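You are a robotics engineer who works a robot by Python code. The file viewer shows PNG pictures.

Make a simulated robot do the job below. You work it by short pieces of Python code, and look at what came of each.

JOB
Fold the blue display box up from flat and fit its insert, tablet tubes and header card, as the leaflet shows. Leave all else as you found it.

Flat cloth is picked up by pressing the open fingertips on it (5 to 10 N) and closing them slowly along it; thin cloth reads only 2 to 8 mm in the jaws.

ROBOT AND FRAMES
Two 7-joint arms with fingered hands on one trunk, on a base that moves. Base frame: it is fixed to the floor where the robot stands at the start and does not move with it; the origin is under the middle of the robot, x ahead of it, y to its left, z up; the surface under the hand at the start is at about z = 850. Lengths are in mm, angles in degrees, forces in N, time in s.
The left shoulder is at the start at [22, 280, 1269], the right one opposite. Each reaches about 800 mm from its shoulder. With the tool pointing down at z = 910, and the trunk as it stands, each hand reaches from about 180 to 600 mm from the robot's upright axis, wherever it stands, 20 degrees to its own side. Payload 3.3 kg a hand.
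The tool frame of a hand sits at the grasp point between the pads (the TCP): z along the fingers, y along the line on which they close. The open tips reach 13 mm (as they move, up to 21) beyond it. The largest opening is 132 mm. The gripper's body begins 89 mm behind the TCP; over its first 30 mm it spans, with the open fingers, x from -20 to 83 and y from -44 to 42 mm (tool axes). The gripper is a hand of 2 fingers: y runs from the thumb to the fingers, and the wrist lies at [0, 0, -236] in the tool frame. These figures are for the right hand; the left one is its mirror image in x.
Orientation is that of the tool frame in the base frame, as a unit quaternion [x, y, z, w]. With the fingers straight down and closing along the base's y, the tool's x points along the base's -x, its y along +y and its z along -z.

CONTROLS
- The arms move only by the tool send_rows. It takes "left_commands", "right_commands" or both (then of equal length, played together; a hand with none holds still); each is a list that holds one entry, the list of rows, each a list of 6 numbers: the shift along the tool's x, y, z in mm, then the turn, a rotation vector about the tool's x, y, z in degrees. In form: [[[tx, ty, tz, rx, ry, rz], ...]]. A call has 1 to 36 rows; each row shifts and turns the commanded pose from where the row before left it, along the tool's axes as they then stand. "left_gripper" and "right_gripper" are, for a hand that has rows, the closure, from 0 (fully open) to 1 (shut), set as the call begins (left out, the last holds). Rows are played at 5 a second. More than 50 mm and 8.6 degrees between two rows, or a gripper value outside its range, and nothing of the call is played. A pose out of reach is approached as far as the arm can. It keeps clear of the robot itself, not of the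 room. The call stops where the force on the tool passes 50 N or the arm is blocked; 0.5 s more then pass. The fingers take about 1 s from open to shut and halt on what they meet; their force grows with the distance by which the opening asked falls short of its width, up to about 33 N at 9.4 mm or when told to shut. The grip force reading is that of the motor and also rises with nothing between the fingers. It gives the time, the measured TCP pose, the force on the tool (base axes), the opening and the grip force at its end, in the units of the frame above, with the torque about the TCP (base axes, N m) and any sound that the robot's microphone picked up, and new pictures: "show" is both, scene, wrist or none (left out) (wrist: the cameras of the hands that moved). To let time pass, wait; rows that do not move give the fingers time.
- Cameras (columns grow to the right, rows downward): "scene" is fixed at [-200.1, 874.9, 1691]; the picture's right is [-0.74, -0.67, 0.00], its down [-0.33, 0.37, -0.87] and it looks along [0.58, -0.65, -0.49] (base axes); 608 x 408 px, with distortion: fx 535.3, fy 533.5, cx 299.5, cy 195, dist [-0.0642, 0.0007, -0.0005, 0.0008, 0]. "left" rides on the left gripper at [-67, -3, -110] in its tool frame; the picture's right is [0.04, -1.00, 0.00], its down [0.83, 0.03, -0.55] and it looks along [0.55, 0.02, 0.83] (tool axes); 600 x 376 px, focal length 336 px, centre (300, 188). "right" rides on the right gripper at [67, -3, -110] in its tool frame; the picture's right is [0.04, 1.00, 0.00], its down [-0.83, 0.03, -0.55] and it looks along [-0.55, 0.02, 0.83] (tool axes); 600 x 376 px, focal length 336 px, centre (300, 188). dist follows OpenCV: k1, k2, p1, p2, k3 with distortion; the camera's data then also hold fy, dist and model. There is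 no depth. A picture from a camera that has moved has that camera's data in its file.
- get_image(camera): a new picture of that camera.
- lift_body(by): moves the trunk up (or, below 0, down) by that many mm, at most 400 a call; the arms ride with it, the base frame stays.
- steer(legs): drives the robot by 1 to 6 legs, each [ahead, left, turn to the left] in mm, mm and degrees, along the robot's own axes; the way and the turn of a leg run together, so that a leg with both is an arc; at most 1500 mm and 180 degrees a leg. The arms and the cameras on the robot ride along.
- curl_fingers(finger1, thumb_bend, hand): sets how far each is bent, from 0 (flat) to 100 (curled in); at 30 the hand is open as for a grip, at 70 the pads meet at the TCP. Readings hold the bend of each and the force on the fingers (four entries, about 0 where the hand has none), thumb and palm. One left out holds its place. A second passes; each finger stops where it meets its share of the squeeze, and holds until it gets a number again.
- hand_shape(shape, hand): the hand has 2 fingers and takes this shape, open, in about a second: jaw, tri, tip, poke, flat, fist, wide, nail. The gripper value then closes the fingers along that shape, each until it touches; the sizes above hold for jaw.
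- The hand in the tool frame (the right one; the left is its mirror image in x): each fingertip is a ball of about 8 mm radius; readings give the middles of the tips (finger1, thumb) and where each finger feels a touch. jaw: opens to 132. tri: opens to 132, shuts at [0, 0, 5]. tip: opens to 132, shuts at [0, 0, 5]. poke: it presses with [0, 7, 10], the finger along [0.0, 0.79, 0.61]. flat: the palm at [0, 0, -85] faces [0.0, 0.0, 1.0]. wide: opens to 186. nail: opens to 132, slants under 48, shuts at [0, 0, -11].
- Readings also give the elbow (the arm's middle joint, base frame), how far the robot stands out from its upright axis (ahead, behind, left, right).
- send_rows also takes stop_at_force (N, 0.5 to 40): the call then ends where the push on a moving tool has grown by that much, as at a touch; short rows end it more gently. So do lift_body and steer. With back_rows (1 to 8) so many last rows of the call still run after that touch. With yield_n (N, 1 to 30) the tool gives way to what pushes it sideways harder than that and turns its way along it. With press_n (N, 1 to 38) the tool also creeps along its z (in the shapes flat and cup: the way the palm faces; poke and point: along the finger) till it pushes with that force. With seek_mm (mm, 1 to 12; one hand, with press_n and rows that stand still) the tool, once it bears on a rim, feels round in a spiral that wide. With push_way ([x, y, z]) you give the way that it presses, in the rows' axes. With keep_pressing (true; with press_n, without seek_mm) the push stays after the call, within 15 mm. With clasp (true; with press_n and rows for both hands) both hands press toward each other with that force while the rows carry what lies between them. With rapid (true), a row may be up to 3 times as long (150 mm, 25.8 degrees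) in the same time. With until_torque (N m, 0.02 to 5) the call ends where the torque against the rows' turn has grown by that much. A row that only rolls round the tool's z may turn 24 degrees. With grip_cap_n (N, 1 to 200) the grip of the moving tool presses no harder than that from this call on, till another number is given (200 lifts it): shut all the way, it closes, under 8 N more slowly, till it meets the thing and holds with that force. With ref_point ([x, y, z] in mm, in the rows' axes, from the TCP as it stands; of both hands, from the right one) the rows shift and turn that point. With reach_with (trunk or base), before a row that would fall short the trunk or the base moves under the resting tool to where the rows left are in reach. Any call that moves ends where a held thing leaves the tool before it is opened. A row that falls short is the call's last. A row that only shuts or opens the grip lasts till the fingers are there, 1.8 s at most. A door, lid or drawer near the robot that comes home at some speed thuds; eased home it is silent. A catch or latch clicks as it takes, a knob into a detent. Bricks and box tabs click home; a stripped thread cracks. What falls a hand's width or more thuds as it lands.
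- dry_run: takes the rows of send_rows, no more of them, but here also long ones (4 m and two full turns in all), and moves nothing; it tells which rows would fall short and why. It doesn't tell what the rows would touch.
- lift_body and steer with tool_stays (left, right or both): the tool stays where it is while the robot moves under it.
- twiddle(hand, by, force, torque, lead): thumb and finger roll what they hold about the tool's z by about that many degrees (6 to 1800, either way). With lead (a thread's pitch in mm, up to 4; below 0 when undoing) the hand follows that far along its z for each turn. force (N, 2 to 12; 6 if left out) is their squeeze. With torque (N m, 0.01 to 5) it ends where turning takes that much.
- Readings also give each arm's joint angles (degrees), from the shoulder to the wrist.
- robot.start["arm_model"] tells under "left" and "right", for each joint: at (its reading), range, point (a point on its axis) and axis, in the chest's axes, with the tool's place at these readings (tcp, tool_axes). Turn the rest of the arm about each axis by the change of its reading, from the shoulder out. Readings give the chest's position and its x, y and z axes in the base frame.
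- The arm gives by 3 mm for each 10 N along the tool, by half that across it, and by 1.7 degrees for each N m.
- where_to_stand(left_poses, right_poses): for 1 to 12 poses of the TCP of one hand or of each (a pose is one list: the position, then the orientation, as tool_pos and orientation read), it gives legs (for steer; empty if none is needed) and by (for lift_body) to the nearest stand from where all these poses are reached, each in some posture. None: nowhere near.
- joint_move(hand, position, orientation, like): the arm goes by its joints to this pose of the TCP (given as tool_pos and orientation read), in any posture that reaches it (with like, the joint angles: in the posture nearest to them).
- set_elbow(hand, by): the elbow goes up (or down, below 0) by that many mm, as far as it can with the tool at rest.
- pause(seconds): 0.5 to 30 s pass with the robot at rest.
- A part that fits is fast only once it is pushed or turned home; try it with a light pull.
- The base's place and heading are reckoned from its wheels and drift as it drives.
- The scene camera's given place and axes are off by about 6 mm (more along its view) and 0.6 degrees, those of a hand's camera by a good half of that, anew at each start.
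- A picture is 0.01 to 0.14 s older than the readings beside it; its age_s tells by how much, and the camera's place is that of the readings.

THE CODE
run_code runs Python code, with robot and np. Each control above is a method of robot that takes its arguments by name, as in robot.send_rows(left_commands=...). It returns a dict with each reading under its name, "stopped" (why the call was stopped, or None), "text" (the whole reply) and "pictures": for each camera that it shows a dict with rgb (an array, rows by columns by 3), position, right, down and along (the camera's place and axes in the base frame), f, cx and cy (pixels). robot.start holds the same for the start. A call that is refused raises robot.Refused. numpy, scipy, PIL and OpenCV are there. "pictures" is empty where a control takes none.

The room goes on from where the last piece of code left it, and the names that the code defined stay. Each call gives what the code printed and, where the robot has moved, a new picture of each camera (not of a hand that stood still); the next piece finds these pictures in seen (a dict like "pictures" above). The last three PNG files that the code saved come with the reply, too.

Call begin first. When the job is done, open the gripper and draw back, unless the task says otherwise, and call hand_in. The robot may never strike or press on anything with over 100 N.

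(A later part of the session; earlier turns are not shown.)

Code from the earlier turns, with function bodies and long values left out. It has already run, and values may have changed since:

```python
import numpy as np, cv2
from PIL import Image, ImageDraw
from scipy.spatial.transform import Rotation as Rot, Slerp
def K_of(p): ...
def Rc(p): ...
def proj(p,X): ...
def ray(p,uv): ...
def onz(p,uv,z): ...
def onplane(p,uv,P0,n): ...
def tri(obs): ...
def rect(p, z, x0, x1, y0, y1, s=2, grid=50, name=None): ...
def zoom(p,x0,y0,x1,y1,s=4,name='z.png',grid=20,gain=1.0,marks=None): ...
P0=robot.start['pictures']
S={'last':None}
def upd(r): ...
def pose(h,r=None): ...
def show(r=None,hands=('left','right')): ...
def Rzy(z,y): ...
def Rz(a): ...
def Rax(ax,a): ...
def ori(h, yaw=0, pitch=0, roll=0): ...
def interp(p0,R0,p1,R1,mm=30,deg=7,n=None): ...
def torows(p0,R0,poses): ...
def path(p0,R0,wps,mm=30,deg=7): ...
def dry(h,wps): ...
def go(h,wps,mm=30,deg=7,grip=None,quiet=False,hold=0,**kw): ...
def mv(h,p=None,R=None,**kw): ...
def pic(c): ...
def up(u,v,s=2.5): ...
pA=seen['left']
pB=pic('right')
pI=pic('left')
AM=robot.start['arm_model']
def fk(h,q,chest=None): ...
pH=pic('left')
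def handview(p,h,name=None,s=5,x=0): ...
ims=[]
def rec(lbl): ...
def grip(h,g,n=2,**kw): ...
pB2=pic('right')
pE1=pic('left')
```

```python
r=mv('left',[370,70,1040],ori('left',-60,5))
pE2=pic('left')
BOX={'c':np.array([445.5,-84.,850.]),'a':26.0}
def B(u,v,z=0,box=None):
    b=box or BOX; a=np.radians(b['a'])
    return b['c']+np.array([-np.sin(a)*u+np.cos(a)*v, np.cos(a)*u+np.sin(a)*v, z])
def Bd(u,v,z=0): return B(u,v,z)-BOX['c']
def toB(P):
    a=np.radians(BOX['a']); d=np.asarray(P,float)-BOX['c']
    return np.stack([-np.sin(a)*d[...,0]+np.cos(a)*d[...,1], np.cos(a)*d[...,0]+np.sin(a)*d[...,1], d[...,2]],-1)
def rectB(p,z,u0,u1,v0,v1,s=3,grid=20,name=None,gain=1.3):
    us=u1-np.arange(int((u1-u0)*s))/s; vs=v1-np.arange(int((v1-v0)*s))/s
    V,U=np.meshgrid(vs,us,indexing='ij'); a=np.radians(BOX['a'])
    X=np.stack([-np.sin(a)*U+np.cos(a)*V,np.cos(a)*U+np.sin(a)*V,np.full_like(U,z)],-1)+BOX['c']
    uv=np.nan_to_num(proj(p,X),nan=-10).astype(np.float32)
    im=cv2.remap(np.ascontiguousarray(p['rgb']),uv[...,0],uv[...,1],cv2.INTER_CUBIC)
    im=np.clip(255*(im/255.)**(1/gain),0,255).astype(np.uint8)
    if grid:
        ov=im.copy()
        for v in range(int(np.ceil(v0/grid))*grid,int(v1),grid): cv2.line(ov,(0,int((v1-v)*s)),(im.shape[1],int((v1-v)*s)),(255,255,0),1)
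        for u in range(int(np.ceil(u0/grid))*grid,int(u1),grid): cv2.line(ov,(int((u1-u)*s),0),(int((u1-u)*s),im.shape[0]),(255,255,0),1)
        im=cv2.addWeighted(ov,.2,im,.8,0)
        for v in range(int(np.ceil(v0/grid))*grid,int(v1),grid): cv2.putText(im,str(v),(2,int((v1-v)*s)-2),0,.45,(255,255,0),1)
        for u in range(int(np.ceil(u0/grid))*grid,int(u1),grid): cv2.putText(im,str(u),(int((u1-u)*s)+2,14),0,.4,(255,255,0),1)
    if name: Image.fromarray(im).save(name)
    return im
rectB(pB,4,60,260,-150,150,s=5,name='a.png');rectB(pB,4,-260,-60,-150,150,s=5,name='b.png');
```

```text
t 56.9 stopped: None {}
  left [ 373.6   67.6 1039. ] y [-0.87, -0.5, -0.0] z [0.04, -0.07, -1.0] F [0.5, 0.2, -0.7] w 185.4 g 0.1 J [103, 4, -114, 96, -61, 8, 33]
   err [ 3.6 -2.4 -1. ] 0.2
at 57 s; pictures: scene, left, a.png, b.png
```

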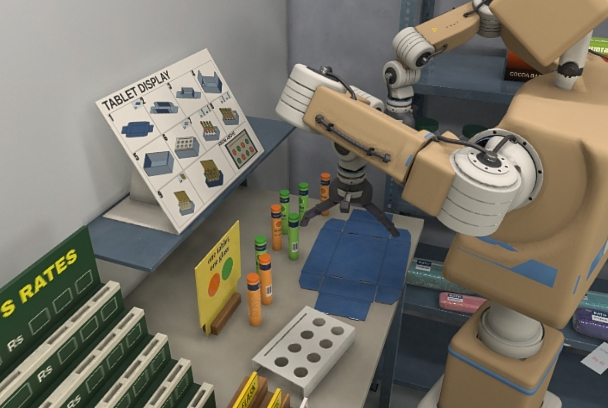

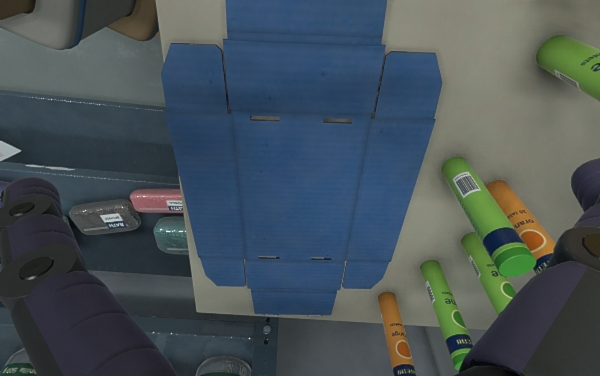

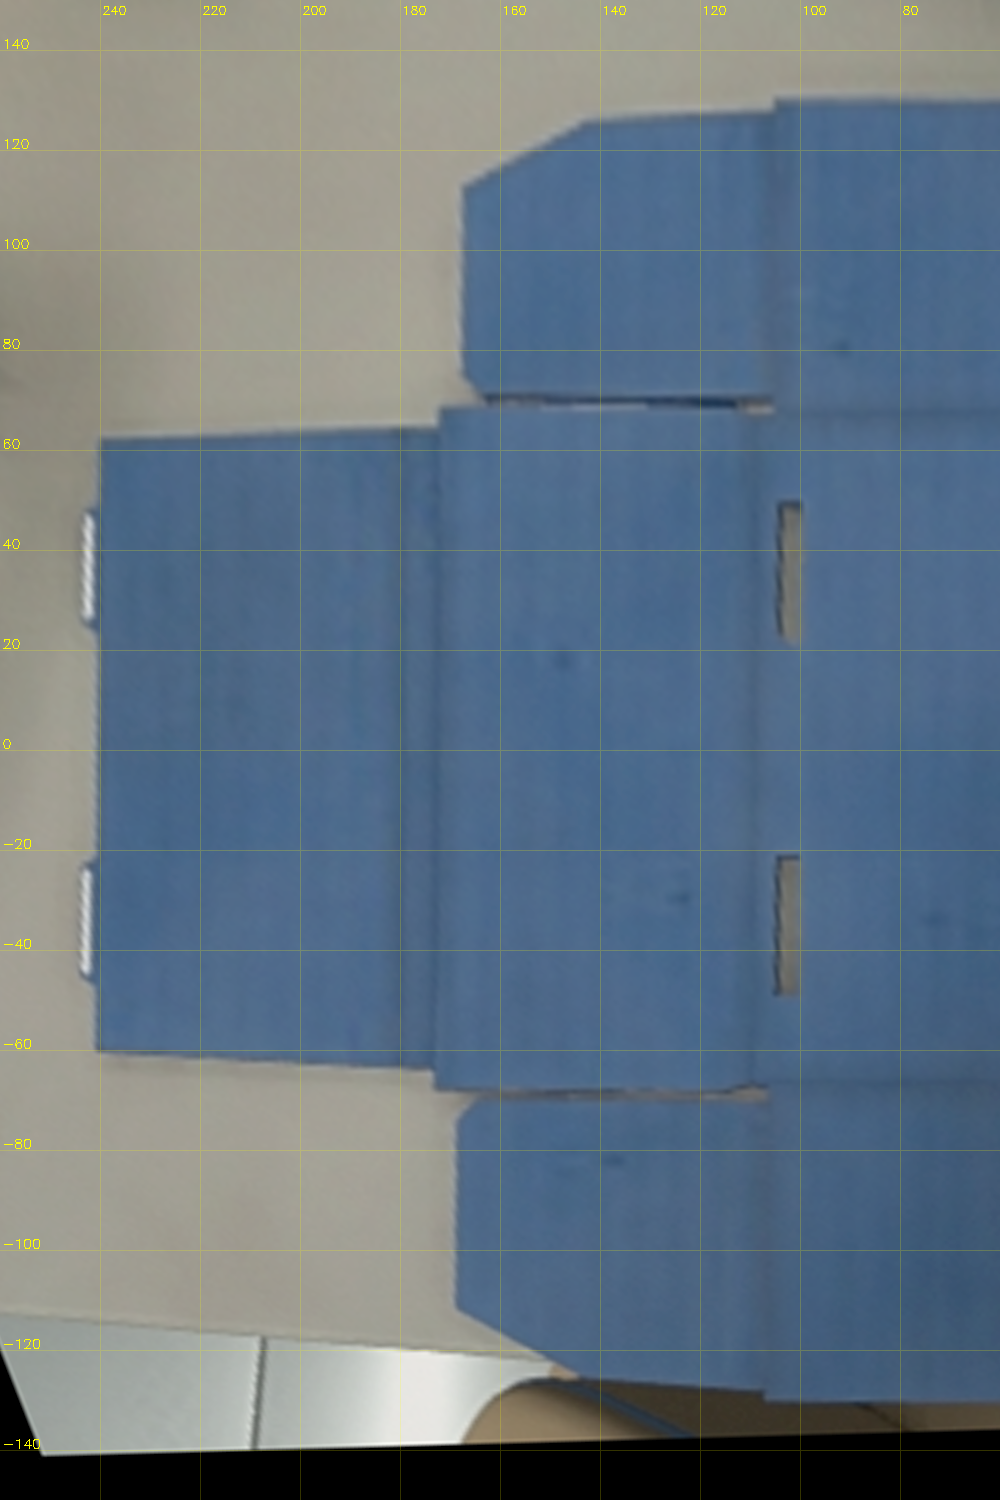

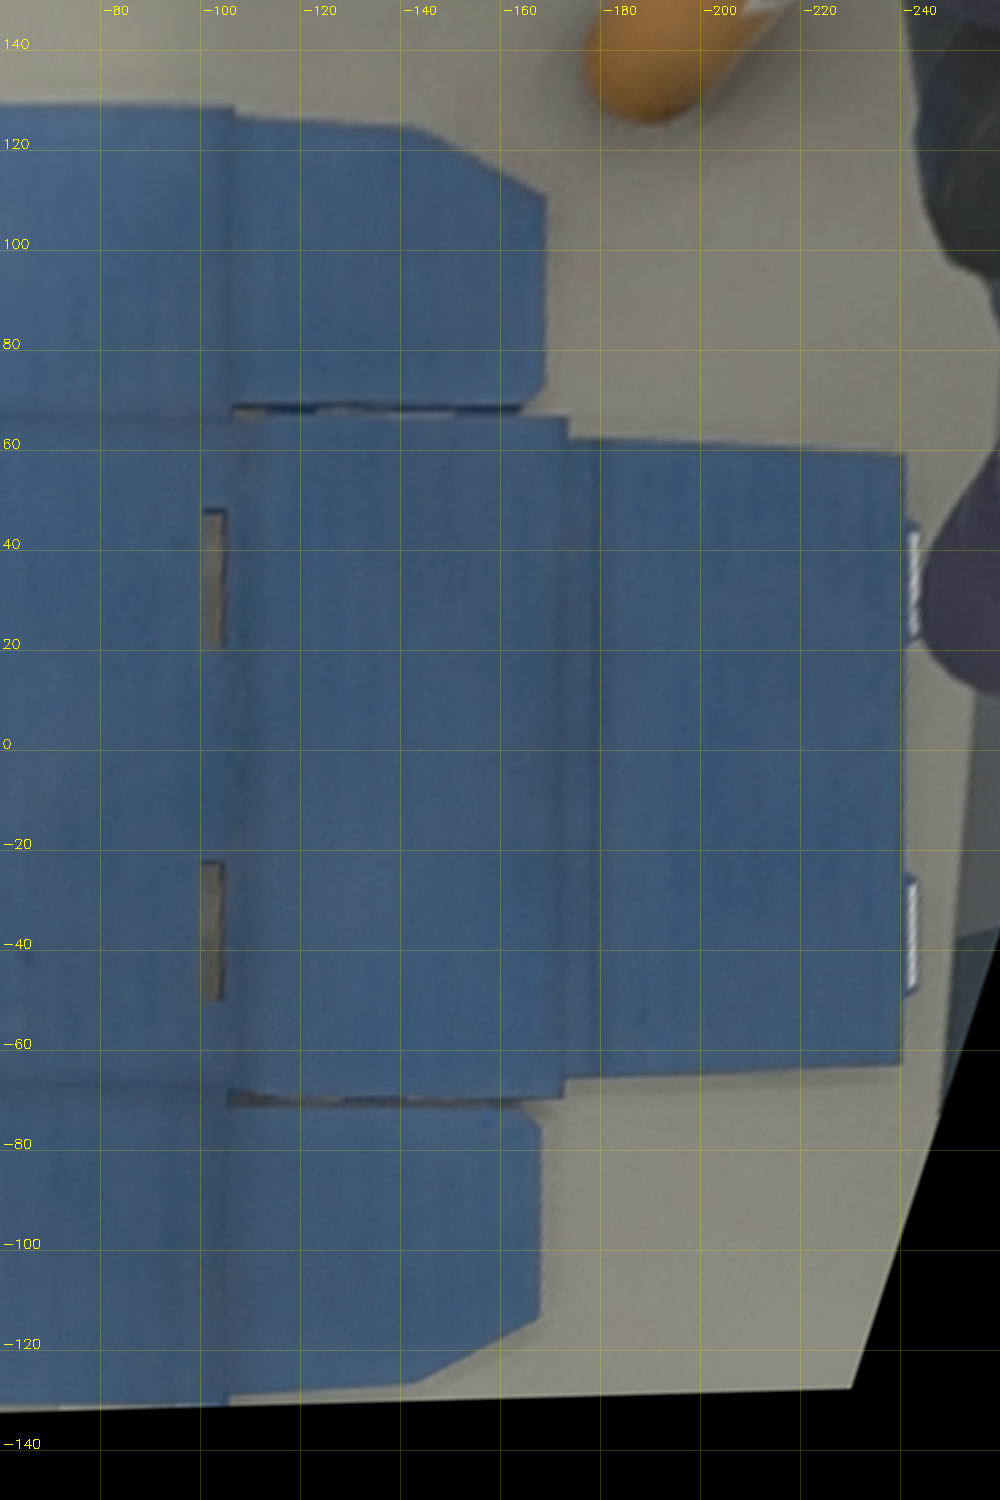

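```python
lib4=r'''
from scipy.optimize import least_squares
from scipy.ndimage import map_coordinates
CAL={k:np.zeros(6) for k in ('left','right','scene')}
def cal(p,cam,c=None):
    c=CAL[cam] if c is None else c
    M=Rc(p); q=dict(p); q['position']=p['position']+M.T@c[:3]
    M2=(M.T@Rot.from_rotvec(np.radians(c[3:])).as_matrix()).T
    q['right'],q['down'],q['along']=M2; return q
DIM=dict(Le=109.,W=66.5,Lw=106.,H=63.,E=61.5,He=63.,We=68.,St=7.,Hi=60.,Wi0=64.,Wi1=61.,e0=3.5,e1=61.,ec=37.,e2=59.,e3=45.5,s0=99.5,s1=104.5,t0=21.5,t1=49.5)
ANG0={k:2. for k in ['F','K','FL','FR','KL','KR','L','R','Ls','Rs','Li','Ri']}
def panels(A,D=None):
    D=D or DIM; out={}; Z=np.array([0,0,1.]); U=np.array([1.,0,0]); V=np.array([0,1.,0]); c=lambda a:np.cos(np.radians(a)); s=lambda a:np.sin(np.radians(a))
    out['base']=np.array([[D['Le'],D['W'],0],[-D['Le'],D['W'],0],[-D['Le'],-D['W'],0],[D['Le'],-D['W'],0]])
    for w,sv in (('F',-1),('K',1)):
        d=sv*V*c(A[w])+Z*s(A[w]); n=-sv*V*s(A[w])+Z*c(A[w]); o=sv*V*D['W']
        out[w]=np.array([o+U*D['Lw'],o+U*D['Lw']+d*D['H'],o-U*D['Lw']+d*D['H'],o-U*D['Lw']])
        for e,su in (('L',1),('R',-1)):
            g=su*U*c(A[w+e])+n*s(A[w+e]); oo=o+su*U*D['Lw']
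            out[w+e]=np.array([oo+g*a+d*b for a,b in [(0,D['e0']),(D['E']-4.5,D['e0']),(D['E'],D['e0']+4.5),(D['E'],D['e3']),(D['ec'],D['e2']),(0,D['e1'])]])
    for e,su in (('L',1),('R',-1)):
        o=su*U*D['Le']; a=0
        for k,ln,w0,w1 in ((e,D['He'],D['We'],D['We']),(e+'s',D['St'],D['Wi0'],D['Wi0']),(e+'i',D['Hi'],D['Wi0'],D['Wi1'])):
            a+=A[k]; d=su*U*c(a)+Z*s(a)
            out[k]=np.array([o+V*w0,o+d*ln+V*w1,o+d*ln-V*w1,o-V*w0]); o=o+d*ln
        for sv in (1,-1):
            out['slot'+e+str(sv)]=np.array([[su*D['s0'],sv*D['t0'],0],[su*D['s1'],sv*D['t0'],0],[su*D['s1'],sv*D['t1'],0],[su*D['s0'],sv*D['t1'],0]])
    return out
def Bw(P,box):
    a=np.radians(box['a']); P=np.asarray(P,float)
    return np.stack([-np.sin(a)*P[...,0]+np.cos(a)*P[...,1],np.cos(a)*P[...,0]+np.sin(a)*P[...,1],P[...,2]],-1)+box['c']
def overlay(p,A,box=None,s=3,name=None,crop=None,flip=False,gain=1.3,th=2.5,only=None):
    box=box or BOX; h,w=p['rgb'].shape[:2]; x0,y0,x1,y1=crop or (0,0,w,h)
    im=zoom(p,x0,y0,x1,y1,s,None,0,gain)
    for k,P in panels(A).items():
        if only and k not in only: continue
        uv=proj(p,Bw(P+[0,0,th],box)); 
        if not np.isfinite(uv).all(): continue
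        q=((uv-[x0,y0]+.5)*s*16).astype(np.int32); cv2.polylines(im,[q],True,(255,255,0),1,cv2.LINE_AA,4)
    if flip: im=im[::-1,::-1]
    if name: Image.fromarray(im).save(name)
    return im
def blueness(p):
    f=p['rgb'].astype(float); return (f[...,2]-f[...,0])
'''
open('lib4.py','w').write(lib4); exec(lib4)
EDG=[('F',1,2),('K',1,2)]+[(k,i,i+1) for k in ('FL','FR','KL','KR') for i in (2,3,4)]+[(k,i,i+1) for k in ('Li','Ri') for i in (0,2)]+[('Li',1,2),('Ri',1,2)]
views=[('right',pB),('right',pB2),('right',P0['right']),('left',pE1),('left',pE2),('left',pI),('left',P0['left']),('left',pA),('scene',P0['scene']),('scene',seen['scene'])]
AK=list(ANG0); DK=['W','H','E','Lw','Hi','Wi0','Wi1','ec','e2','e3','e1']
def unpack(x):
    box={'c':np.array([x[0],x[1],x[2]]),'a':x[3]}; A=dict(zip(AK,x[4:16])); D=dict(DIM); D.update(dict(zip(DK,x[16:16+len(DK)])))
    c=x[16+len(DK):].reshape(3,6); return box,A,D,dict(zip(('left','right','scene'),c))
x=np.array([445.5,-84,853,26]+[ANG0[k] for k in AK]+[DIM[k] for k in DK]+[0]*18,float); x0=x.copy()
def measure(x,rad):
    box,A,D,C=unpack(x); PN=panels(A,D); obs=[]
    for vi,(cam,p) in enumerate(views):
        q=cal(p,cam,C[cam]); bl=blueness(p); h,w=bl.shape
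        for k,i,j in EDG:
            P=Bw(PN[k],box); cen=proj(q,P.mean(0))
            n=int(max(2,np.linalg.norm(P[i]-P[j])/10)); ts=np.linspace(.15,.85,n)
            if k in('Li','Ri') and i==1: ts=np.array([.05,.4,.5,.6,.95])
            for t in ts:
                X=P[i]+(P[j]-P[i])*t; uv=proj(q,X); d=proj(q,X+(P[j]-P[i])*.01)-uv
                if not np.isfinite(uv).all() or not(8<uv[0]<w-8 and 8<uv[1]<h-8): continue
                d/=np.linalg.norm(d); nn=np.array([-d[1],d[0]]); nn*=np.sign(nn@(uv-cen))
                ss=np.arange(-rad,rad+.01,.25); pts=uv+ss[:,None]*nn
                pr=np.mean([map_coordinates(bl,[(pts+d*o)[:,1],(pts+d*o)[:,0]],order=1,mode='nearest') for o in(-1,0,1)],0)
                a,b=pr[:4].mean(),pr[-4:].mean()
                if a<32 or b>5: continue
                mid=(a+b)/2; idx=np.where((pr[:-1]>=mid)&(pr[1:]<mid))[0]
                if len(idx)!=1: continue
                m=idx[0]; so=ss[m]+.25*(pr[m]-mid)/(pr[m]-pr[m+1]); obs.append((vi,k,i,j,t,uv+so*nn,nn))
    return obs
def resid(x,obs):
    box,A,D,C=unpack(x); PN={k:Bw(v,box) for k,v in panels(A,D).items()}; res=[]
    for vi,(cam,p) in enumerate(views):
        o=[a for a in obs if a[0]==vi]
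        if not o: continue
        X=np.array([PN[k][i]+(PN[k][j]-PN[k][i])*t for _,k,i,j,t,_,_ in o])
        res+=list(np.sum((proj(cal(p,cam,C[cam]),X)-np.array([a[5] for a in o]))*np.array([a[6] for a in o]),1))
    sig=np.array([50,50,.7,10]+[4]*12+[2]*len(DK)+[2,2,2,.3,.3,.3]*2+[4,4,6,.5,.5,.5])
    return np.r_[res,(x-x0)/sig]
for rad in (8,5,4):
    obs=measure(x,rad); sol=least_squares(resid,x,args=(obs,),loss='soft_l1',f_scale=.7); x=sol.x
    rr=resid(x,obs)[:len(obs)]; print(len(obs),np.sqrt(np.mean(rr**2)),[ (sum(a[0]==v for a in obs), round(float(np.std(rr[[a[0]==v for a in obs]])),2)) for v in range(len(views))])
box,A,D,C=unpack(x); print(box); print({k:round(v,1) for k,v in A.items()}); print({k:round(v,1) for k,v in D.items()}); print({k:np.round(v,2).tolist() for k,v in C.items()})
for k,P in panels(A,D).items(): print(k,P[:,2])
```

```text
563 0.4326903871391714 [(85, 0.29), (81, 0.4), (74, 0.31), (37, 0.47), (62, 0.28), (25, 0.79), (17, 0.3), (39, 0.21), (70, 0.5), (73, 0.54)]
613 0.30659678861183465 [(80, 0.28), (80, 0.36), (78, 0.26), (59, 0.26), (77, 0.23), (28, 0.29), (18, 0.36), (42, 0.12), (69, 0.29), (82, 0.35)]
620 0.27715920446599435 [(81, 0.27), (81, 0.35), (78, 0.25), (64, 0.25), (79, 0.23), (28, 0.28), (18, 0.35), (42, 0.11), (68, 0.27), (81, 0.17)]
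{'c': array([448.3, -86.9, 852.6]), 'a': np.float64(25.548397326030894)}
{'F': np.float64(0.1), 'K': np.float64(-0.6), 'FL': np.float64(-0.4), 'FR': np.float64(-0.1), 'KL': np.float64(-0.5), 'KR': np.float64(-0.1), 'L': np.float64(-0.1), 'R': np.float64(-0.8), 'Ls': np.float64(-0.2), 'Rs': np.float64(0.7), 'Li': np.float64(-0.3), 'Ri': np.float64(0.8)}
{'Le': 109.0, 'W': np.float64(65.9), 'Lw': np.float64(105.4), 'H': np.float64(63.0), 'E': np.float64(61.5), 'He': 63.0, 'We': 68.0, 'St': 7.0, 'Hi': np.float64(59.8), 'Wi0': np.float64(63.4), 'Wi1': np.float64(60.4), 'e0': 3.5, 'e1': np.float64(61.0), 'ec': np.float64(36.4), 'e2': np.float64(58.6), 'e3': np.float64(45.4), 's0': 99.5, 's1': 104.5, 't0': 21.5, 't1': 49.5}
{'left': [-2.01, 1.69, -2.04, -0.02, -0.23, -0.09], 'right': [-2.53, 1.47, 4.76, 0.19, -0.22, 0.1], 'scene': [-1.72, -0.36, -11.92, -0.05, 0.17, -0.01]}
base [0. 0. 0. 0.]
F [ 0.   0.1  0.1 -0. ]
FL [ 0.  -0.4 -0.4 -0.3 -0.1  0.1]
FR [ 0.  -0.1 -0.1 -0.1  0.   0.1]
K [ 0.  -0.7 -0.7  0. ]
KL [-0.  -0.5 -0.6 -1.  -0.9 -0.6]
KR [-0.  -0.2 -0.2 -0.6 -0.7 -0.6]
L [ 0.  -0.1 -0.1  0. ]
Ls [-0.1 -0.1 -0.1 -0.1]
Li [-0.1 -0.8 -0.8 -0.1]
slotL1 [0. 0. 0. 0.]
slotL-1 [0. 0. 0. 0.]
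R [ 0.  -0.9 -0.9 -0. ]
Rs [-0.9 -0.9 -0.9 -0.9]
Ri [-0.9 -0.3 -0.3 -0.9]
slotR1 [0. 0. 0. 0.]
slotR-1 [0. 0. 0. 0.]
at 57 s; pictures: none, as the robot has not moved
```

```python
CAL.update(C); DIM.update({k:float(v) for k,v in D.items()}); BOX={'c':np.array([448.3,-86.9,850.]),'a':25.55}
def pic(c):
    r=robot.get_image(camera=c); upd(r); q=cal(r['pictures'][c],c); q['cam']=c; q['raw']=r['pictures'][c]; return q
def fine(h,p,R=None,tol=0.7,n=3,**kw):
    p=np.array(p,float); R=R or pose(h)[1]
    for i in range(n):
        e=np.linalg.norm(pose(h)[0]-p); a=np.degrees((pose(h)[1].inv()*R).magnitude())
        if e<tol and a<0.5: break
        r=mv(h,p,R,quiet=True,**kw)
        if r['stopped']: print('STOP',r['stopped']); break
    return pose(h)[0]-p
def lean(R,axis,a): return Rax(axis,a)*R
upd(robot.hand_shape(shape='jaw',hand='left'))
RL=lean(ori('left',25.55,0),Bd(0,1,0),-12)
print(RL.as_matrix()[:,2])
dry('left',[(B(65,-5,130),RL),(B(65,-5,15),RL)])
RR=ori('right',115.55,10)
print(RR.as_matrix())
dry('right',[(B(-50,100,150),RR),(B(-50,100,10),RR)])
```

```text
[ 0.1 -0.2 -1. ]
left hand would fall short: row 6 (row 6: the arm would meet the robot's body; short by 19.0 mm and 0.0 degrees; the last pose is in reach with the trunk moved by -50.0 mm; with reach_with the robot looks for a place from which the rows are in reach)
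left fingertips at the last pose, as now bent (base frame): [[448.0, -96.0, 877.0], [385.0, 36.0, 846.0]]
[[ 0.4 -0.9 -0.1]
 [-0.9 -0.4  0.2]
 [-0.2 -0.  -1. ]]
right hand would fall short: row 2, 3, 4 (row 2: joint 3 at its end (1 is at the shoulder); short by 57.0 mm and 8.0 degrees; the last pose is in reach with the trunk moved by -300.0 mm; with reach_with the robot looks for a place from which the rows are in reach)
right fingertips at the last pose, as now bent (base frame): [[493.0, -121.0, 857.0], [627.0, -57.0, 857.0]]
at 58 s; pictures: scene, left
```

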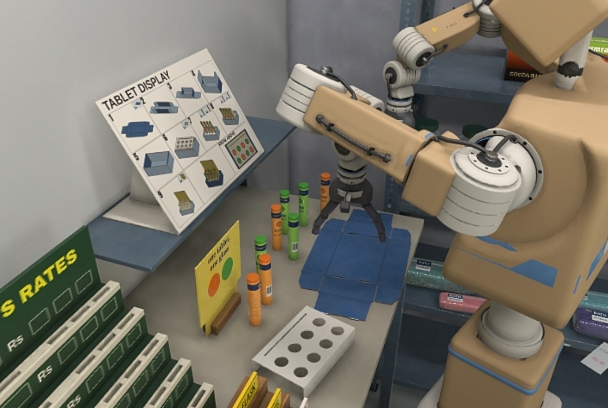

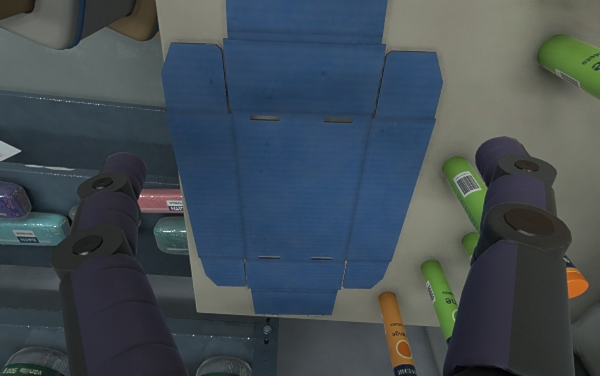

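```python
lib5=r'''
def fkc(h,q):
    m=AM[h]; pts=np.array(m['point'],float); ax=np.array(m['axis'],float)
    R=np.eye(3); t=np.zeros(3); P=np.zeros((7,3));A=np.zeros((7,3))
    for i in range(7):
        a=ax[i]/np.linalg.norm(ax[i]); P[i]=R@pts[i]+t; A[i]=R@a
        th=np.radians(q[i]-m['at'][i]); Kx=np.array([[0,-a[2],a[1]],[a[2],0,-a[0]],[-a[1],a[0],0]])
        Ri=np.eye(3)+np.sin(th)*Kx+(1-np.cos(th))*Kx@Kx
        t=R@(pts[i]-Ri@pts[i])+t; R=R@Ri
    return R@np.array(m['tcp'])+t, R@np.array(m['tool_axes']).T, P, A
def ik(h,p,R,q0,chest=None,head=None,it=60,center=0.0):
    r=S['last']; c=np.array(r['chest position']) if chest is None else np.array(chest,float)
    CA=np.array(r['chest axes']).T if head is None else Rz(head).as_matrix()
    pt=CA.T@(np.array(p)-c); Rt=CA.T@R.as_matrix(); q=np.array(q0,float); lo,hi=np.array(AM[h]['range']).T
    for k in range(it):
        t,T,P,A=fkc(h,q); e=np.r_[(pt-t)/300,Rot.from_matrix(Rt@T.T).as_rotvec()]
        J=np.vstack([np.cross(A,t-P).T/300,A.T])
        m=np.minimum(q-lo,hi-q); w=np.clip(m/15,0.05,1)
        Jp=(w[:,None]*J.T)@np.linalg.inv((J*w)@J.T+1e-4*np.eye(6))
        dq=Jp@e
        if center and k<it-10:
            g=np.exp(-(q-lo)/15)-np.exp(-(hi-q)/15); dq+=center*(np.eye(7)-np.linalg.pinv(J)@J)@g
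        dq=np.degrees(dq); dq*=min(1,15/np.abs(dq).max()); q=np.clip(q+dq,lo,hi)
        if not center and np.linalg.norm(e)<1e-3: break
    t,T,P,A=fkc(h,q); err=np.linalg.norm(pt-t)+np.degrees(Rot.from_matrix(Rt@T.T).magnitude())
    return q,err,np.minimum(q-lo,hi-q).min(),P@CA.T+c
'''
open('lib5.py','w').write(lib5); exec(lib5)
tests=[('left',B(65,-5,15),RL),('left',B(0,0,15),ori('left',25,0)),('left',B(170,0,15),ori('left',25,0)),('right',B(-50,100,3),ori('right',115,5)),('right',B(-50,-100,3),ori('right',115,5)),('right',B(-200,0,3),ori('right',25,0)),('right',B(-60,0,60),ori('right',25,0))]
for ch,hd in [((5,1,1367),0),((5,1,1290),0),((5,1,1220),0),((55,-90,1330),0),((55,-90,1270),0),((55,-90,1200),0),((70,-130,1290),10),((70,-130,1290),0)]:
    print(ch,hd)
    for h,p,R in tests:
        q,e,m,P=ik(h,p,R,S['last'][h+'_joint angles'],ch,hd,center=.3)
        print('   ',h,np.round(q).astype(int),round(e,1),round(m),'elbow',P[3].round())
```

```text
(5, 1, 1367) 0
    left [  67  -21 -117   30  -50    6   84] 0.0 2 elbow [ 258.  152. 1255.]
    left [  78  -19 -147   26    6   56  159] 179.8 0 elbow [ 279.  168. 1290.]
    left [  70   -7 -112   55  -63   -5   89] 0.0 16 elbow [ 287.  220. 1263.]
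    right [  78   -9 -147   26    4   56   -7] 206.7 0 elbow [ 294. -218. 1285.]
    right [  71   16 -111   70  -57   -4  -60] 0.0 27 elbow [ 288. -335. 1263.]
    right [  72    1 -147   20  -16   51   50] 127.7 0 elbow [ 290. -270. 1255.]
    right [  79   -8 -129   34  -58   23   27] 0.0 15 elbow [ 297. -217. 1296.]
(5, 1, 1290) 0
    left [  79  -13 -108   54  -59    0   93] 0.0 10 elbow [ 292.  190. 1229.]
    left [  80  -23 -147   13  -19   65  137] 117.3 0 elbow [ 275.  152. 1224.]
    left [  86   -4 -117   74  -63    4  105] 0.0 19 elbow [ 307.  234. 1260.]
    right [  85  -10 -147   26    8   64   -3] 203.8 0 elbow [ 301. -216. 1241.]
    right [  85   19 -116   86  -59    1  -48] 0.0 25 elbow [ 302. -352. 1253.]
    right [  83    1 -147   31  -37   46   34] 54.5 0 elbow [ 307. -273. 1233.]
    right [  92   -2 -123   53  -63   21   34] 0.0 21 elbow [ 311. -249. 1285.]
(5, 1, 1220) 0
    left [  92  -11 -111   66  -59    8  106] 0.0 12 elbow [ 302.  200. 1223.]
    left [  91  -23 -147   19  -31   65  128] 118.2 0 elbow [ 283.  152. 1201.]
    left [  99   -3 -119   85  -62   12  113] 0.0 20 elbow [ 308.  239. 1256.]
    right [  90  -13 -147   25   -4   68  -13] 163.3 0 elbow [ 301. -202. 1200.]
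    right [  98   20 -119   96  -60    8  -40] 0.0 24 elbow [ 301. -359. 1245.]
    right [  90    1 -146   30  -54   46   20] 0.0 1 elbow [ 312. -269. 1198.]
    right [ 103    0 -126   62  -64   28   39] 0.0 20 elbow [ 307. -258. 1272.]
(55, -90, 1330) 0
    left [  74    9 -108   84  -56  -15   97] 0.0 28 elbow [ 348.  207. 1243.]
    left [  77  -23 -130   37  -59   19   96] 20.4 0 elbow [ 319.   55. 1256.]
    left [  80   15 -117   96  -61  -12  105] 0.0 23 elbow [ 352.  238. 1271.]
    right [  80  -18 -147   25    8   60    7] 210.7 0 elbow [ 334. -266. 1262.]
    right [  76    5 -114   83  -59   -7  -38] 0.0 25 elbow [ 352. -372. 1251.]
    right [  76   -7 -137   28  -52   30   27] 0.0 10 elbow [ 343. -316. 1242.]
    right [  85  -13 -121   50  -64   14   43] 0.0 10 elbow [ 346. -281. 1292.]
(55, -90, 1270) 0
    left [  86    9 -112   94  -57   -9  109] 0.0 27 elbow [ 361.  209. 1242.]
    left [  87  -20 -120   51  -65   16  100] 0.0 3 elbow [ 335.   68. 1243.]
    left [  92   15 -120  106  -61   -5  114] 0.0 23 elbow [ 358.  240. 1269.]
    right [  84  -19 -147   24   -3   63   -2] 146.2 0 elbow [ 337. -263. 1221.]
    right [  88    6 -117   94  -59   -1  -28] 0.0 25 elbow [ 362. -376. 1249.]
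    right [  85    0 -123   44  -62   20   25] 0.0 22 elbow [ 360. -350. 1233.]
    right [  96  -11 -121   62  -63   20   51] 0.0 12 elbow [ 351. -292. 1286.]
(55, -90, 1200) 0
    left [ 100    9 -113  102  -56    0  118] 0.0 28 elbow [ 359.  211. 1240.]
    left [ 100  -17 -120   63  -64   24  108] 0.0 6 elbow [ 339.   79. 1236.]
    left [ 106   15 -120  114  -61    4  120] 0.0 23 elbow [ 350.  242. 1267.]
    right [  92  -20 -147   25  -16   65  -12] 89.9 0 elbow [ 339. -256. 1186.]
    right [ 101    6 -117  102  -58    8  -20] 0.0 26 elbow [ 359. -379. 1246.]
    right [  97    4 -125   57  -64   24   32] 0.0 20 elbow [ 362. -367. 1222.]
    right [ 108  -10 -123   69  -62   29   56] 0.0 13 elbow [ 343. -297. 1275.]
(70, -130, 1290) 10
    left [  82    5 -111   87  -56   -8   95] 0.0 28 elbow [ 320.  199. 1241.]
    left [  81  -23 -118   40  -68   13   85] 29.7 0 elbow [ 309.   57. 1237.]
    left [  88   11 -119   97  -61   -5  100] 0.0 23 elbow [ 316.  230. 1270.]
    right [  83  -19 -147   31  -24   51  -14] 95.0 0 elbow [ 376. -250. 1235.]
    right [  84    9 -117  100  -59   -9  -15] 0.0 25 elbow [ 422. -375. 1248.]
    right [  85   15 -118   69  -61    5   41] 0.0 23 elbow [ 424. -408. 1252.]
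    right [  94   -3 -119   75  -62   12   65] 0.0 20 elbow [ 413. -316. 1300.]
(70, -130, 1290) 0
    left [  82   17 -112  100  -56  -14  105] 0.0 28 elbow [ 367.  210. 1244.]
    left [  85   -9 -117   66  -64    6  103] 0.0 14 elbow [ 367.   77. 1255.]
    left [  88   23 -120  110  -61  -11  109] 0.0 23 elbow [ 362.  240. 1269.]
    right [  83  -19 -147   25    6   62   10] 160.5 0 elbow [ 351. -303. 1236.]
    right [  83   -2 -115   87  -60   -3  -26] 0.0 21 elbow [ 372. -378. 1246.]
    right [  82   -5 -123   42  -62   18   29] 0.0 18 elbow [ 368. -361. 1237.]
    right [  92  -19 -122   53  -64   20   51] 0.0 4 elbow [ 353. -295. 1284.]
at 58 s; pictures: none, as the robot has not moved
```

```python
zoom(pH,200,60,500,300,4,'a.png',gain=1.5); zoom(pE1,150,150,450,376,4,'b.png',gain=1.5); zoom(seen['scene'],380,0,608,408,3,'c.png',gain=1.4);
```

```text
at 58 s; pictures: a.png, b.png, c.png
```

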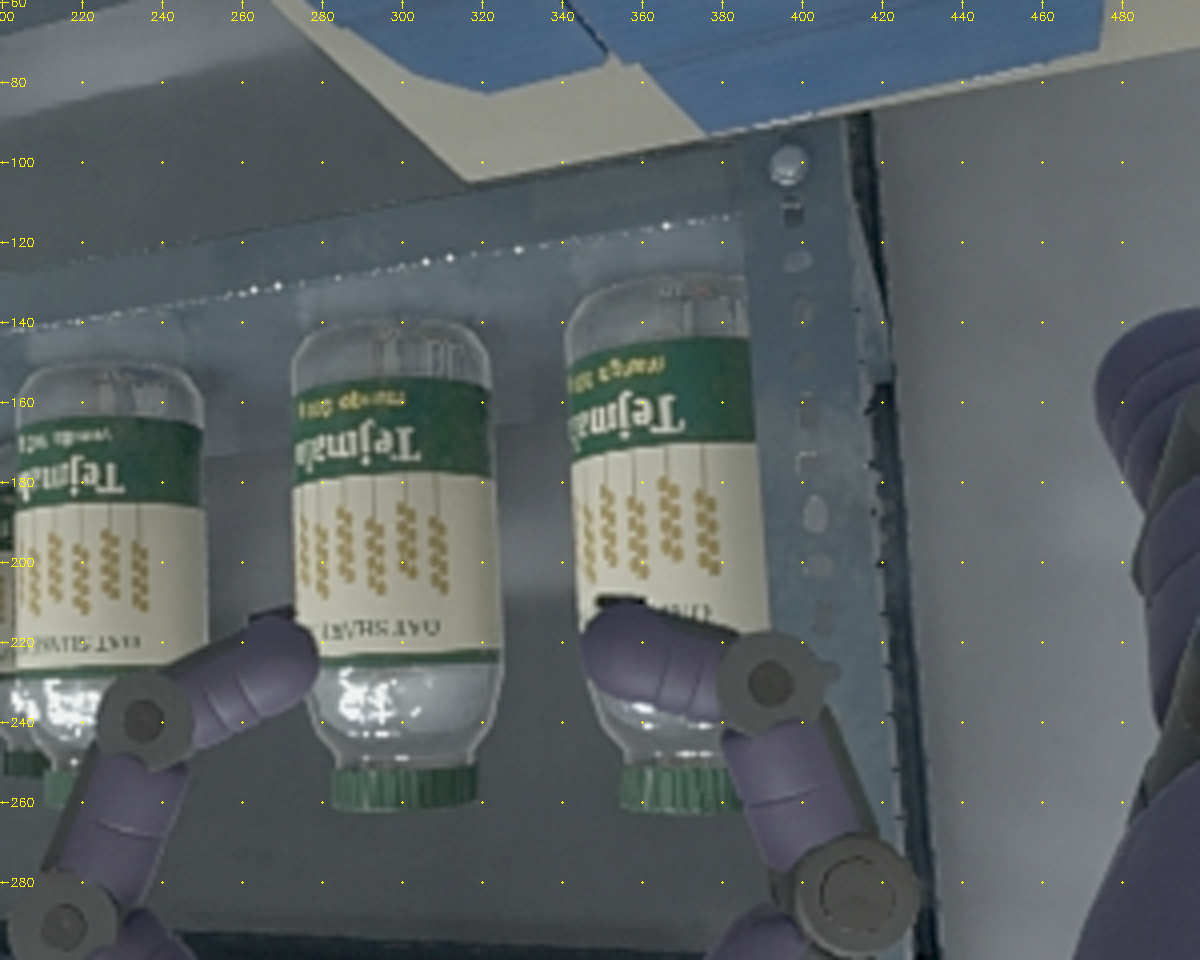

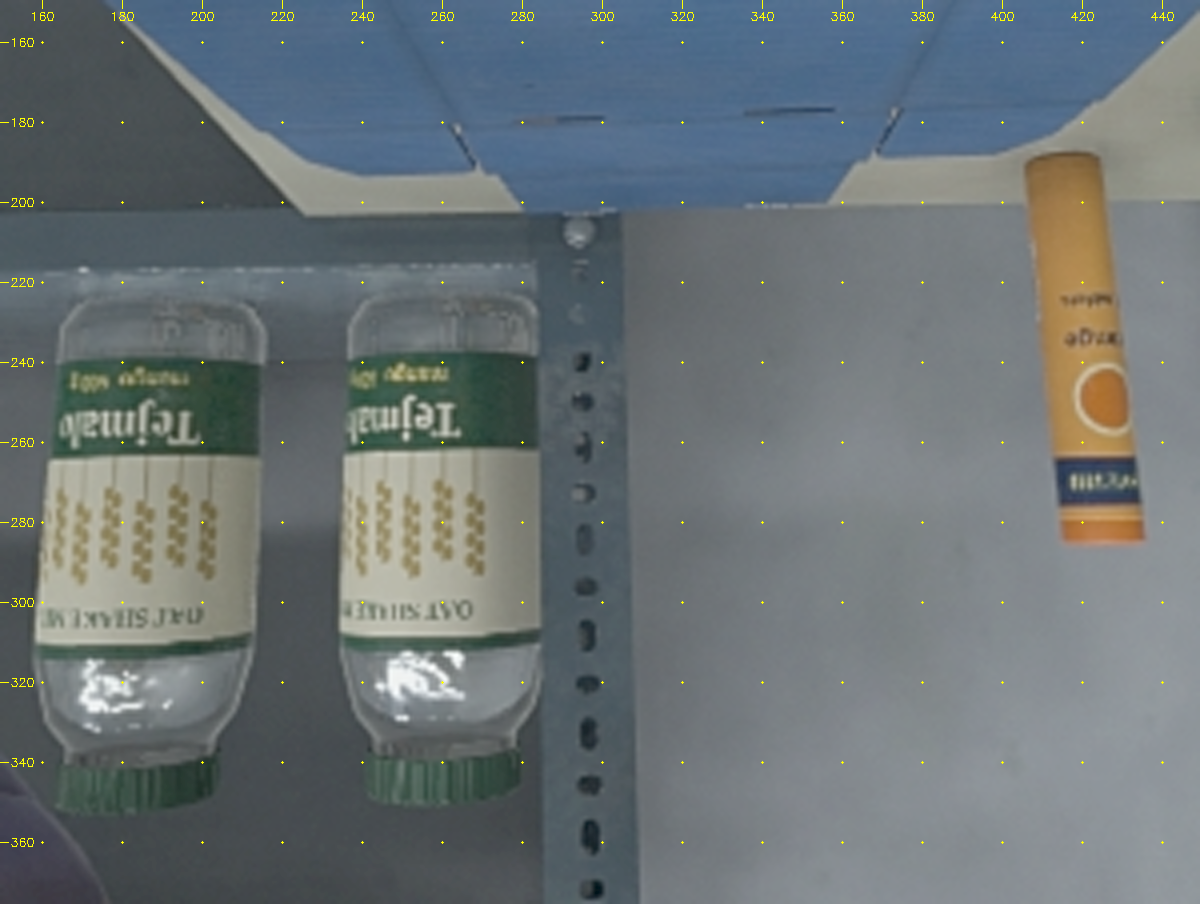

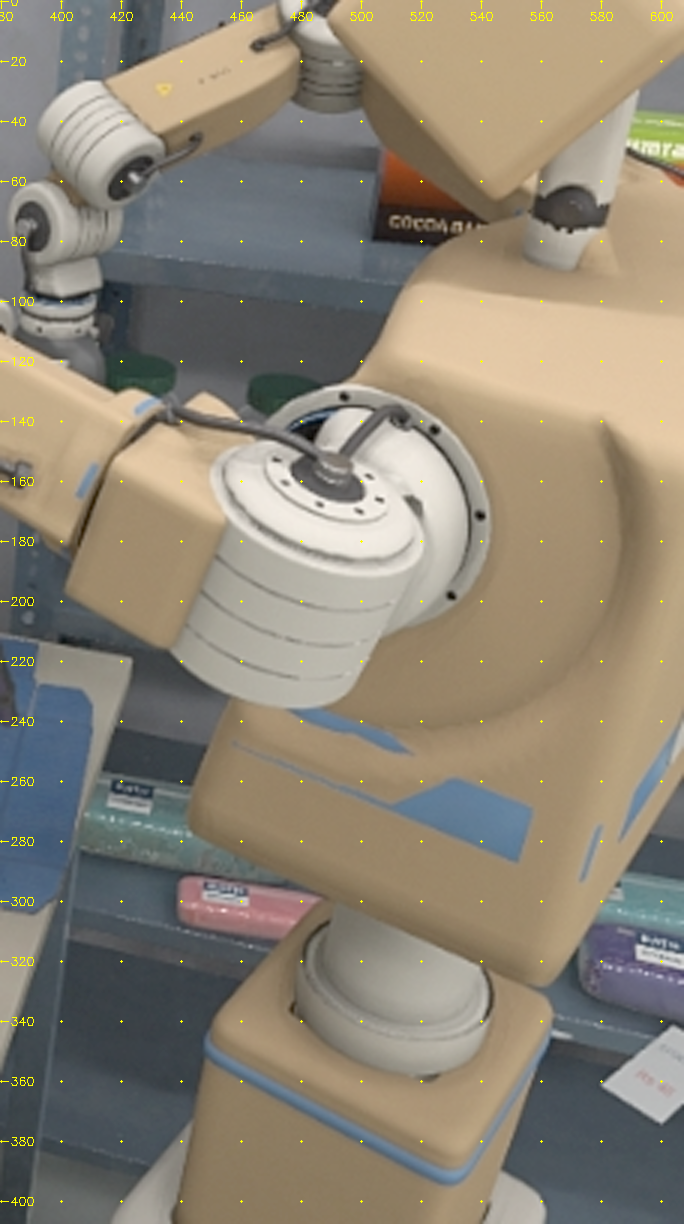

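```python
cH=cal(pH,'left'); cE1=cal(pE1,'left'); cE2=cal(pE2,'left'); cB=cal(pB,'right'); cB2=cal(pB2,'right'); cS=cal(P0['scene'],'scene'); cR0=cal(P0['right'],'right'); cA=cal(pA,'left'); cI=cal(pI,'left'); cL0=cal(P0['left'],'left')
TA=np.radians(21.6)
def toT(P): P=np.asarray(P); return np.array([np.cos(TA)*P[0]+np.sin(TA)*P[1],-np.sin(TA)*P[0]+np.cos(TA)*P[1],P[2]])
X,e=tri([(cH,(396.5,100.5)),(cE1,(294.3,207.5)),(cR0,(41.5,185))]); print('bolt',X,e,toT(X),toB(X))
X,e=tri([(cH,(317,105)),(cE1,(225.5,203.3)),(cR0,(0.5,94)),(cS,(423.5,219))]); print('corner',X,e,toT(X),toB(X))
X,e=tri([(cH,(300,262)),(cE1,(184,352))]); print('jar2 lid',X,e,toT(X))
X,e=tri([(cH,(372,262)),(cE1,(260,350)),(cS,(425,123))]); print('jar1 lid',X,e,toT(X))
for uv in [(420,89),(510,92)]:
    print(toT(onplane(cS,uv,tri([(cH,(396.5,100.5)),(cE1,(294.3,207.5)),(cR0,(41.5,185))])[0],[-np.sin(TA),np.cos(TA),0])))
for uv in [(235,218),(365,173),(470,138)]: print(toT(onz(cL0,uv,850)), toB(onz(cL0,uv,850)))
print(toB(onz(cB,(12,80),850)),toB(onz(cB,(45,240),850)))
```

```text
bolt [ 533.4 -365.7  851.3] [0.8, 0.2, 1.0] [ 361.3 -536.3  851.3] [-288.2  -43.5    1.3]
corner [ 413.7 -367.4  850.9] [0.5, 0.5, 1.4, 0.4] [ 249.4 -493.9  850.9] [-238.1 -152.2    0.9]
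jar2 lid [ 374.1 -521.3 1098. ] [0.1, 0.1] [ 155.9 -622.4 1098. ]
jar1 lid [ 503.8 -479.1 1099.3] [1.9, 0.6, 0.7] [ 292.1 -630.9 1099.3]
[ 308.1 -536.3 1233.7]
[  76.4 -536.3 1254.1]
[260.3 305.5 850. ] [558.6 -86.2   0. ]
[256.7  87.8 850. ] [ 341.7 -104.8    0. ]
[252.1 -61.6 850. ] [ 193.  -119.7    0. ]
[-240.3  -63.9    0. ] [-255.6   99.5    0. ]
at 58 s; pictures: none, as the robot has not moved
```

```python
def elb(): 
    r=S['last']; print('  elbows T: L',toT(r['left_elbow']),'R',toT(r['right_elbow']),'base',r['robot x, y, heading'],'chest',r['chest position'])
r=mv('right',[440,-170,1030],ori('right',70,0)); elb()
r=mv('left',[380,90,1030],ori('left',0,0))
r=upd(robot.lift_body(by=-90,tool_stays='both')); show(r); elb()
r=upd(robot.steer(legs=[[60,-55,0]],tool_stays='both')); show(r); elb(); print(r['stands out'])
```

```text
t 58.9 stopped: None {}
  right [ 439.3 -169.8 1031.1] y [-0.94, 0.34, 0.01] z [-0.01, 0.0, -1.0] F [-0.3, -0.7, 0.3] w 131.0 g 0.1 J [105, 10, -125, 82, -60, 19, 2]
   err [-0.7  0.2  1.1] 0.3
  elbows T: L [ 384.7  137.2 1421.3] R [ 168.7 -401.6 1424.2] base [0.1, 0.9, -0.0] chest [7.4, -0.5, 1364.7]
t 61.8 stopped: None {}
  left [ 379.8   91.4 1032.8] y [0.0, -1.0, 0.0] z [0.0, -0.0, -1.0] F [-0.3, 0.2, -0.6] w 131.8 g 0.0 J [98, 4, -110, 89, -70, 8, 85]
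   err [-0.2  1.4  2.8] 0.2
t 63.8 stopped: None {}
  left [ 380.2   91.  1032.5] y [0.0, -1.0, 0.0] z [0.0, 0.0, -1.0] F [0.3, -0.2, -0.3] w 131.8 g 0.0 J [109, 6, -104, 92, -77, 17, 87]
  right [ 441.  -171.3 1032.1] y [-0.94, 0.34, 0.0] z [-0.0, 0.0, -1.0] F [0.2, 0.8, -0.7] w 131.0 g 0.1 J [115, 11, -122, 85, -66, 27, 2]
  elbows T: L [ 385.4  149.2 1374.2] R [ 154.8 -399.4 1392.4] base [0.1, 0.9, -0.0] chest [6.9, -0.5, 1285.7]
t 66.2 stopped: None {}
  left [ 381.4   91.8 1032.4] y [0.0, -1.0, 0.0] z [0.0, -0.0, -1.0] F [0.7, -1.0, 0.2] w 131.8 g 0.0 J [109, 19, -100, 118, -79, 13, 99]
  right [ 440.2 -169.2 1032. ] y [-0.94, 0.34, 0.0] z [-0.0, 0.0, -1.0] F [-0.2, 0.0, 0.1] w 131.0 g 0.0 J [115, 8, -113, 98, -67, 21, 19]
  elbows T: L [ 437.6  142.5 1370. ] R [ 197.4 -457.5 1396.2] base [64.6, -54.5, -0.3] chest [67.5, -54.4, 1285.1]
[462.0, 310.0, 406.0, 355.0]
at 66 s; pictures: scene, right, left
```

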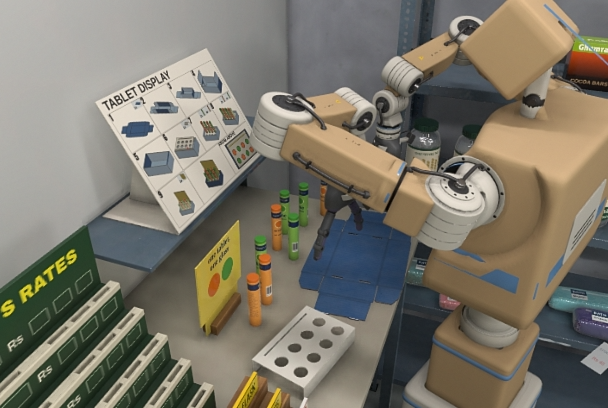

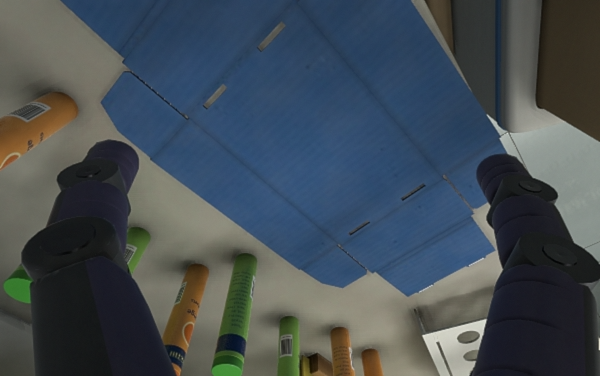

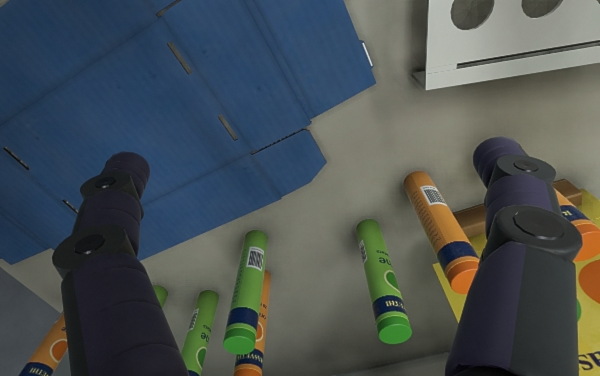

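```python
def sn(c):
    q=cal(seen[c],c); q['cam']=c; q['raw']=seen[c]; return q
def edge_obs(q,box,A,edges,rad,th=2.6):
    PN=panels(A); bl=blueness(q); h,w=bl.shape; obs=[]
    for k,i,j in edges:
        P=Bw(PN[k]+[0,0,th],box); cen=proj(q,P.mean(0))
        n=int(max(2,np.linalg.norm(P[i]-P[j])/8)); ts=np.linspace(.12,.88,n)
        if k in('Li','Ri') and i==1: ts=np.array([.05,.4,.5,.6,.95])
        for t in ts:
            X=P[i]+(P[j]-P[i])*t; uv=proj(q,X); d=proj(q,X+(P[j]-P[i])*.01)-uv
            if not np.isfinite(uv).all() or not np.isfinite(cen).all() or not(4<uv[0]<w-4 and 4<uv[1]<h-4): continue
            d/=np.linalg.norm(d); nn=np.array([-d[1],d[0]]); nn*=np.sign(nn@(uv-cen))
            ss=np.arange(-rad,rad+.01,.25); pts=uv+ss[:,None]*nn
            pr=np.mean([map_coordinates(bl,[(pts+d*o)[:,1],(pts+d*o)[:,0]],order=1,mode='nearest') for o in(-1,0,1)],0)
            a,b=pr[:4].mean(),pr[-4:].mean()
            if a<22 or b>5 or a-b<25: continue
            mid=(a+b)/2; idx=np.where((pr[:-1]>=mid)&(pr[1:]<mid))[0]
            if len(idx)!=1: continue
            m=idx[0]; so=ss[m]+.25*(pr[m]-mid)/(pr[m]-pr[m+1]); obs.append((k,i,j,t,uv+so*nn,nn))
    return obs
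def fitbox(qs,A,free=(),edges=None,rads=(12,6,4),box=None,pose_free=True,th=2.6):
    box=box or BOX; edges=edges or EDG
    x=np.array([box['c'][0],box['c'][1],box['a']]+[A[k] for k in free],float); x0=x.copy()
    def un(x):
        A2=dict(A); A2.update({k:float(v) for k,v in zip(free,x[3:])}); return {'c':np.array([x[0],x[1],box['c'][2]]),'a':float(x[2])},A2
    def res(x,O):
        b,A2=un(x); PN={k:Bw(v+[0,0,th],b) for k,v in panels(A2).items()}; rr=[]
        for q,o in zip(qs,O):
            if not o: continue
            X=np.array([PN[k][i]+(PN[k][j]-PN[k][i])*t for k,i,j,t,_,_ in o])
            rr+=list(np.sum((proj(q,X)-np.array([a[4] for a in o]))*np.array([a[5] for a in o]),1))
        return np.r_[rr,(x-x0)/np.array(([20,20,10] if pose_free else [.01]*3)+[30]*len(free))]
    for rad in rads:
        b,A2=un(x); O=[edge_obs(q,b,A2,edges,rad,th) for q in qs]
        x=least_squares(res,x,args=(O,),loss='soft_l1',f_scale=.7).x
    n=sum(map(len,O)); rr=res(x,O)[:n]; b,A2=un(x)
    print('fit',[len(o) for o in O],'rms',round(float(np.sqrt(np.mean(rr**2))),2),b['c'],round(b['a'],2),{k:round(A2[k],1) for k in free})
    return b,A2
ANG={k:0. for k in ANG0}
fitbox([sn('left')],ANG); fitbox([sn('right')],ANG); fitbox([sn('scene')],ANG)
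BOX,_=fitbox([sn('left'),sn('right')],ANG)
for h,p,R in [('right',B(-50,0,15),ori('right',25,0)),('right',B(-50,-25,15),ori('right',25,0)),('right',B(-50,-60,15),ori('right',25,0)),('left',B(70,-125,-5),ori('left',-64.5,10)),('left',B(70,-50,60),ori('left',-64.5,10)),('left',B(70,70,0),ori('left',-64.5,10))]:
    q,e,m,P=ik(h,p,R,S['last'][h+'_joint angles'],center=.3); print(h,q.round(),round(e,1),round(m),toT(P[3]),toT(P[5]))
```

```text
fit [55] rms 0.11 [446.8 -87.4 850. ] 25.5 {}
fit [95] rms 0.33 [447.7 -88.3 850. ] 25.44 {}
fit [77] rms 0.37 [448.2 -86.4 850. ] 25.67 {}
fit [55, 94] rms 0.39 [447.3 -87.9 850. ] 25.48 {}
right [  87.   -5. -118.   66.  -63.    8.   48.] 0.0 18 [ 238.1 -403.5 1256.6] [ 386.9 -296.2 1101.4]
right [  88.   -1. -118.   77.  -62.    4.   54.] 0.0 22 [ 233.7 -423.5 1262.1] [ 361.9 -297.9 1101.4]
right [  90.    4. -119.   89.  -61.   -1.   61.] 0.0 23 [ 227.  -444.9 1267.1] [ 327.  -300.3 1101.4]
left [  78.  -11. -112.   97.  -64.  -22.   41.] 0.0 12 [ 382.5    3.7 1213.1] [ 251.3 -144.1 1077.8]
left [  94.   -3. -113.  101.  -59.   -7.   38.] 0.0 20 [ 413.3   33.1 1292.5] [ 326.2 -139.1 1142.8]
left [  82.    3. -111.   71.  -57.   -2.    4.] 0.0 26 [ 422.8   63.6 1230.9] [ 445.9 -130.9 1082.8]
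at 66 s; pictures: none, as the robot has not moved
```

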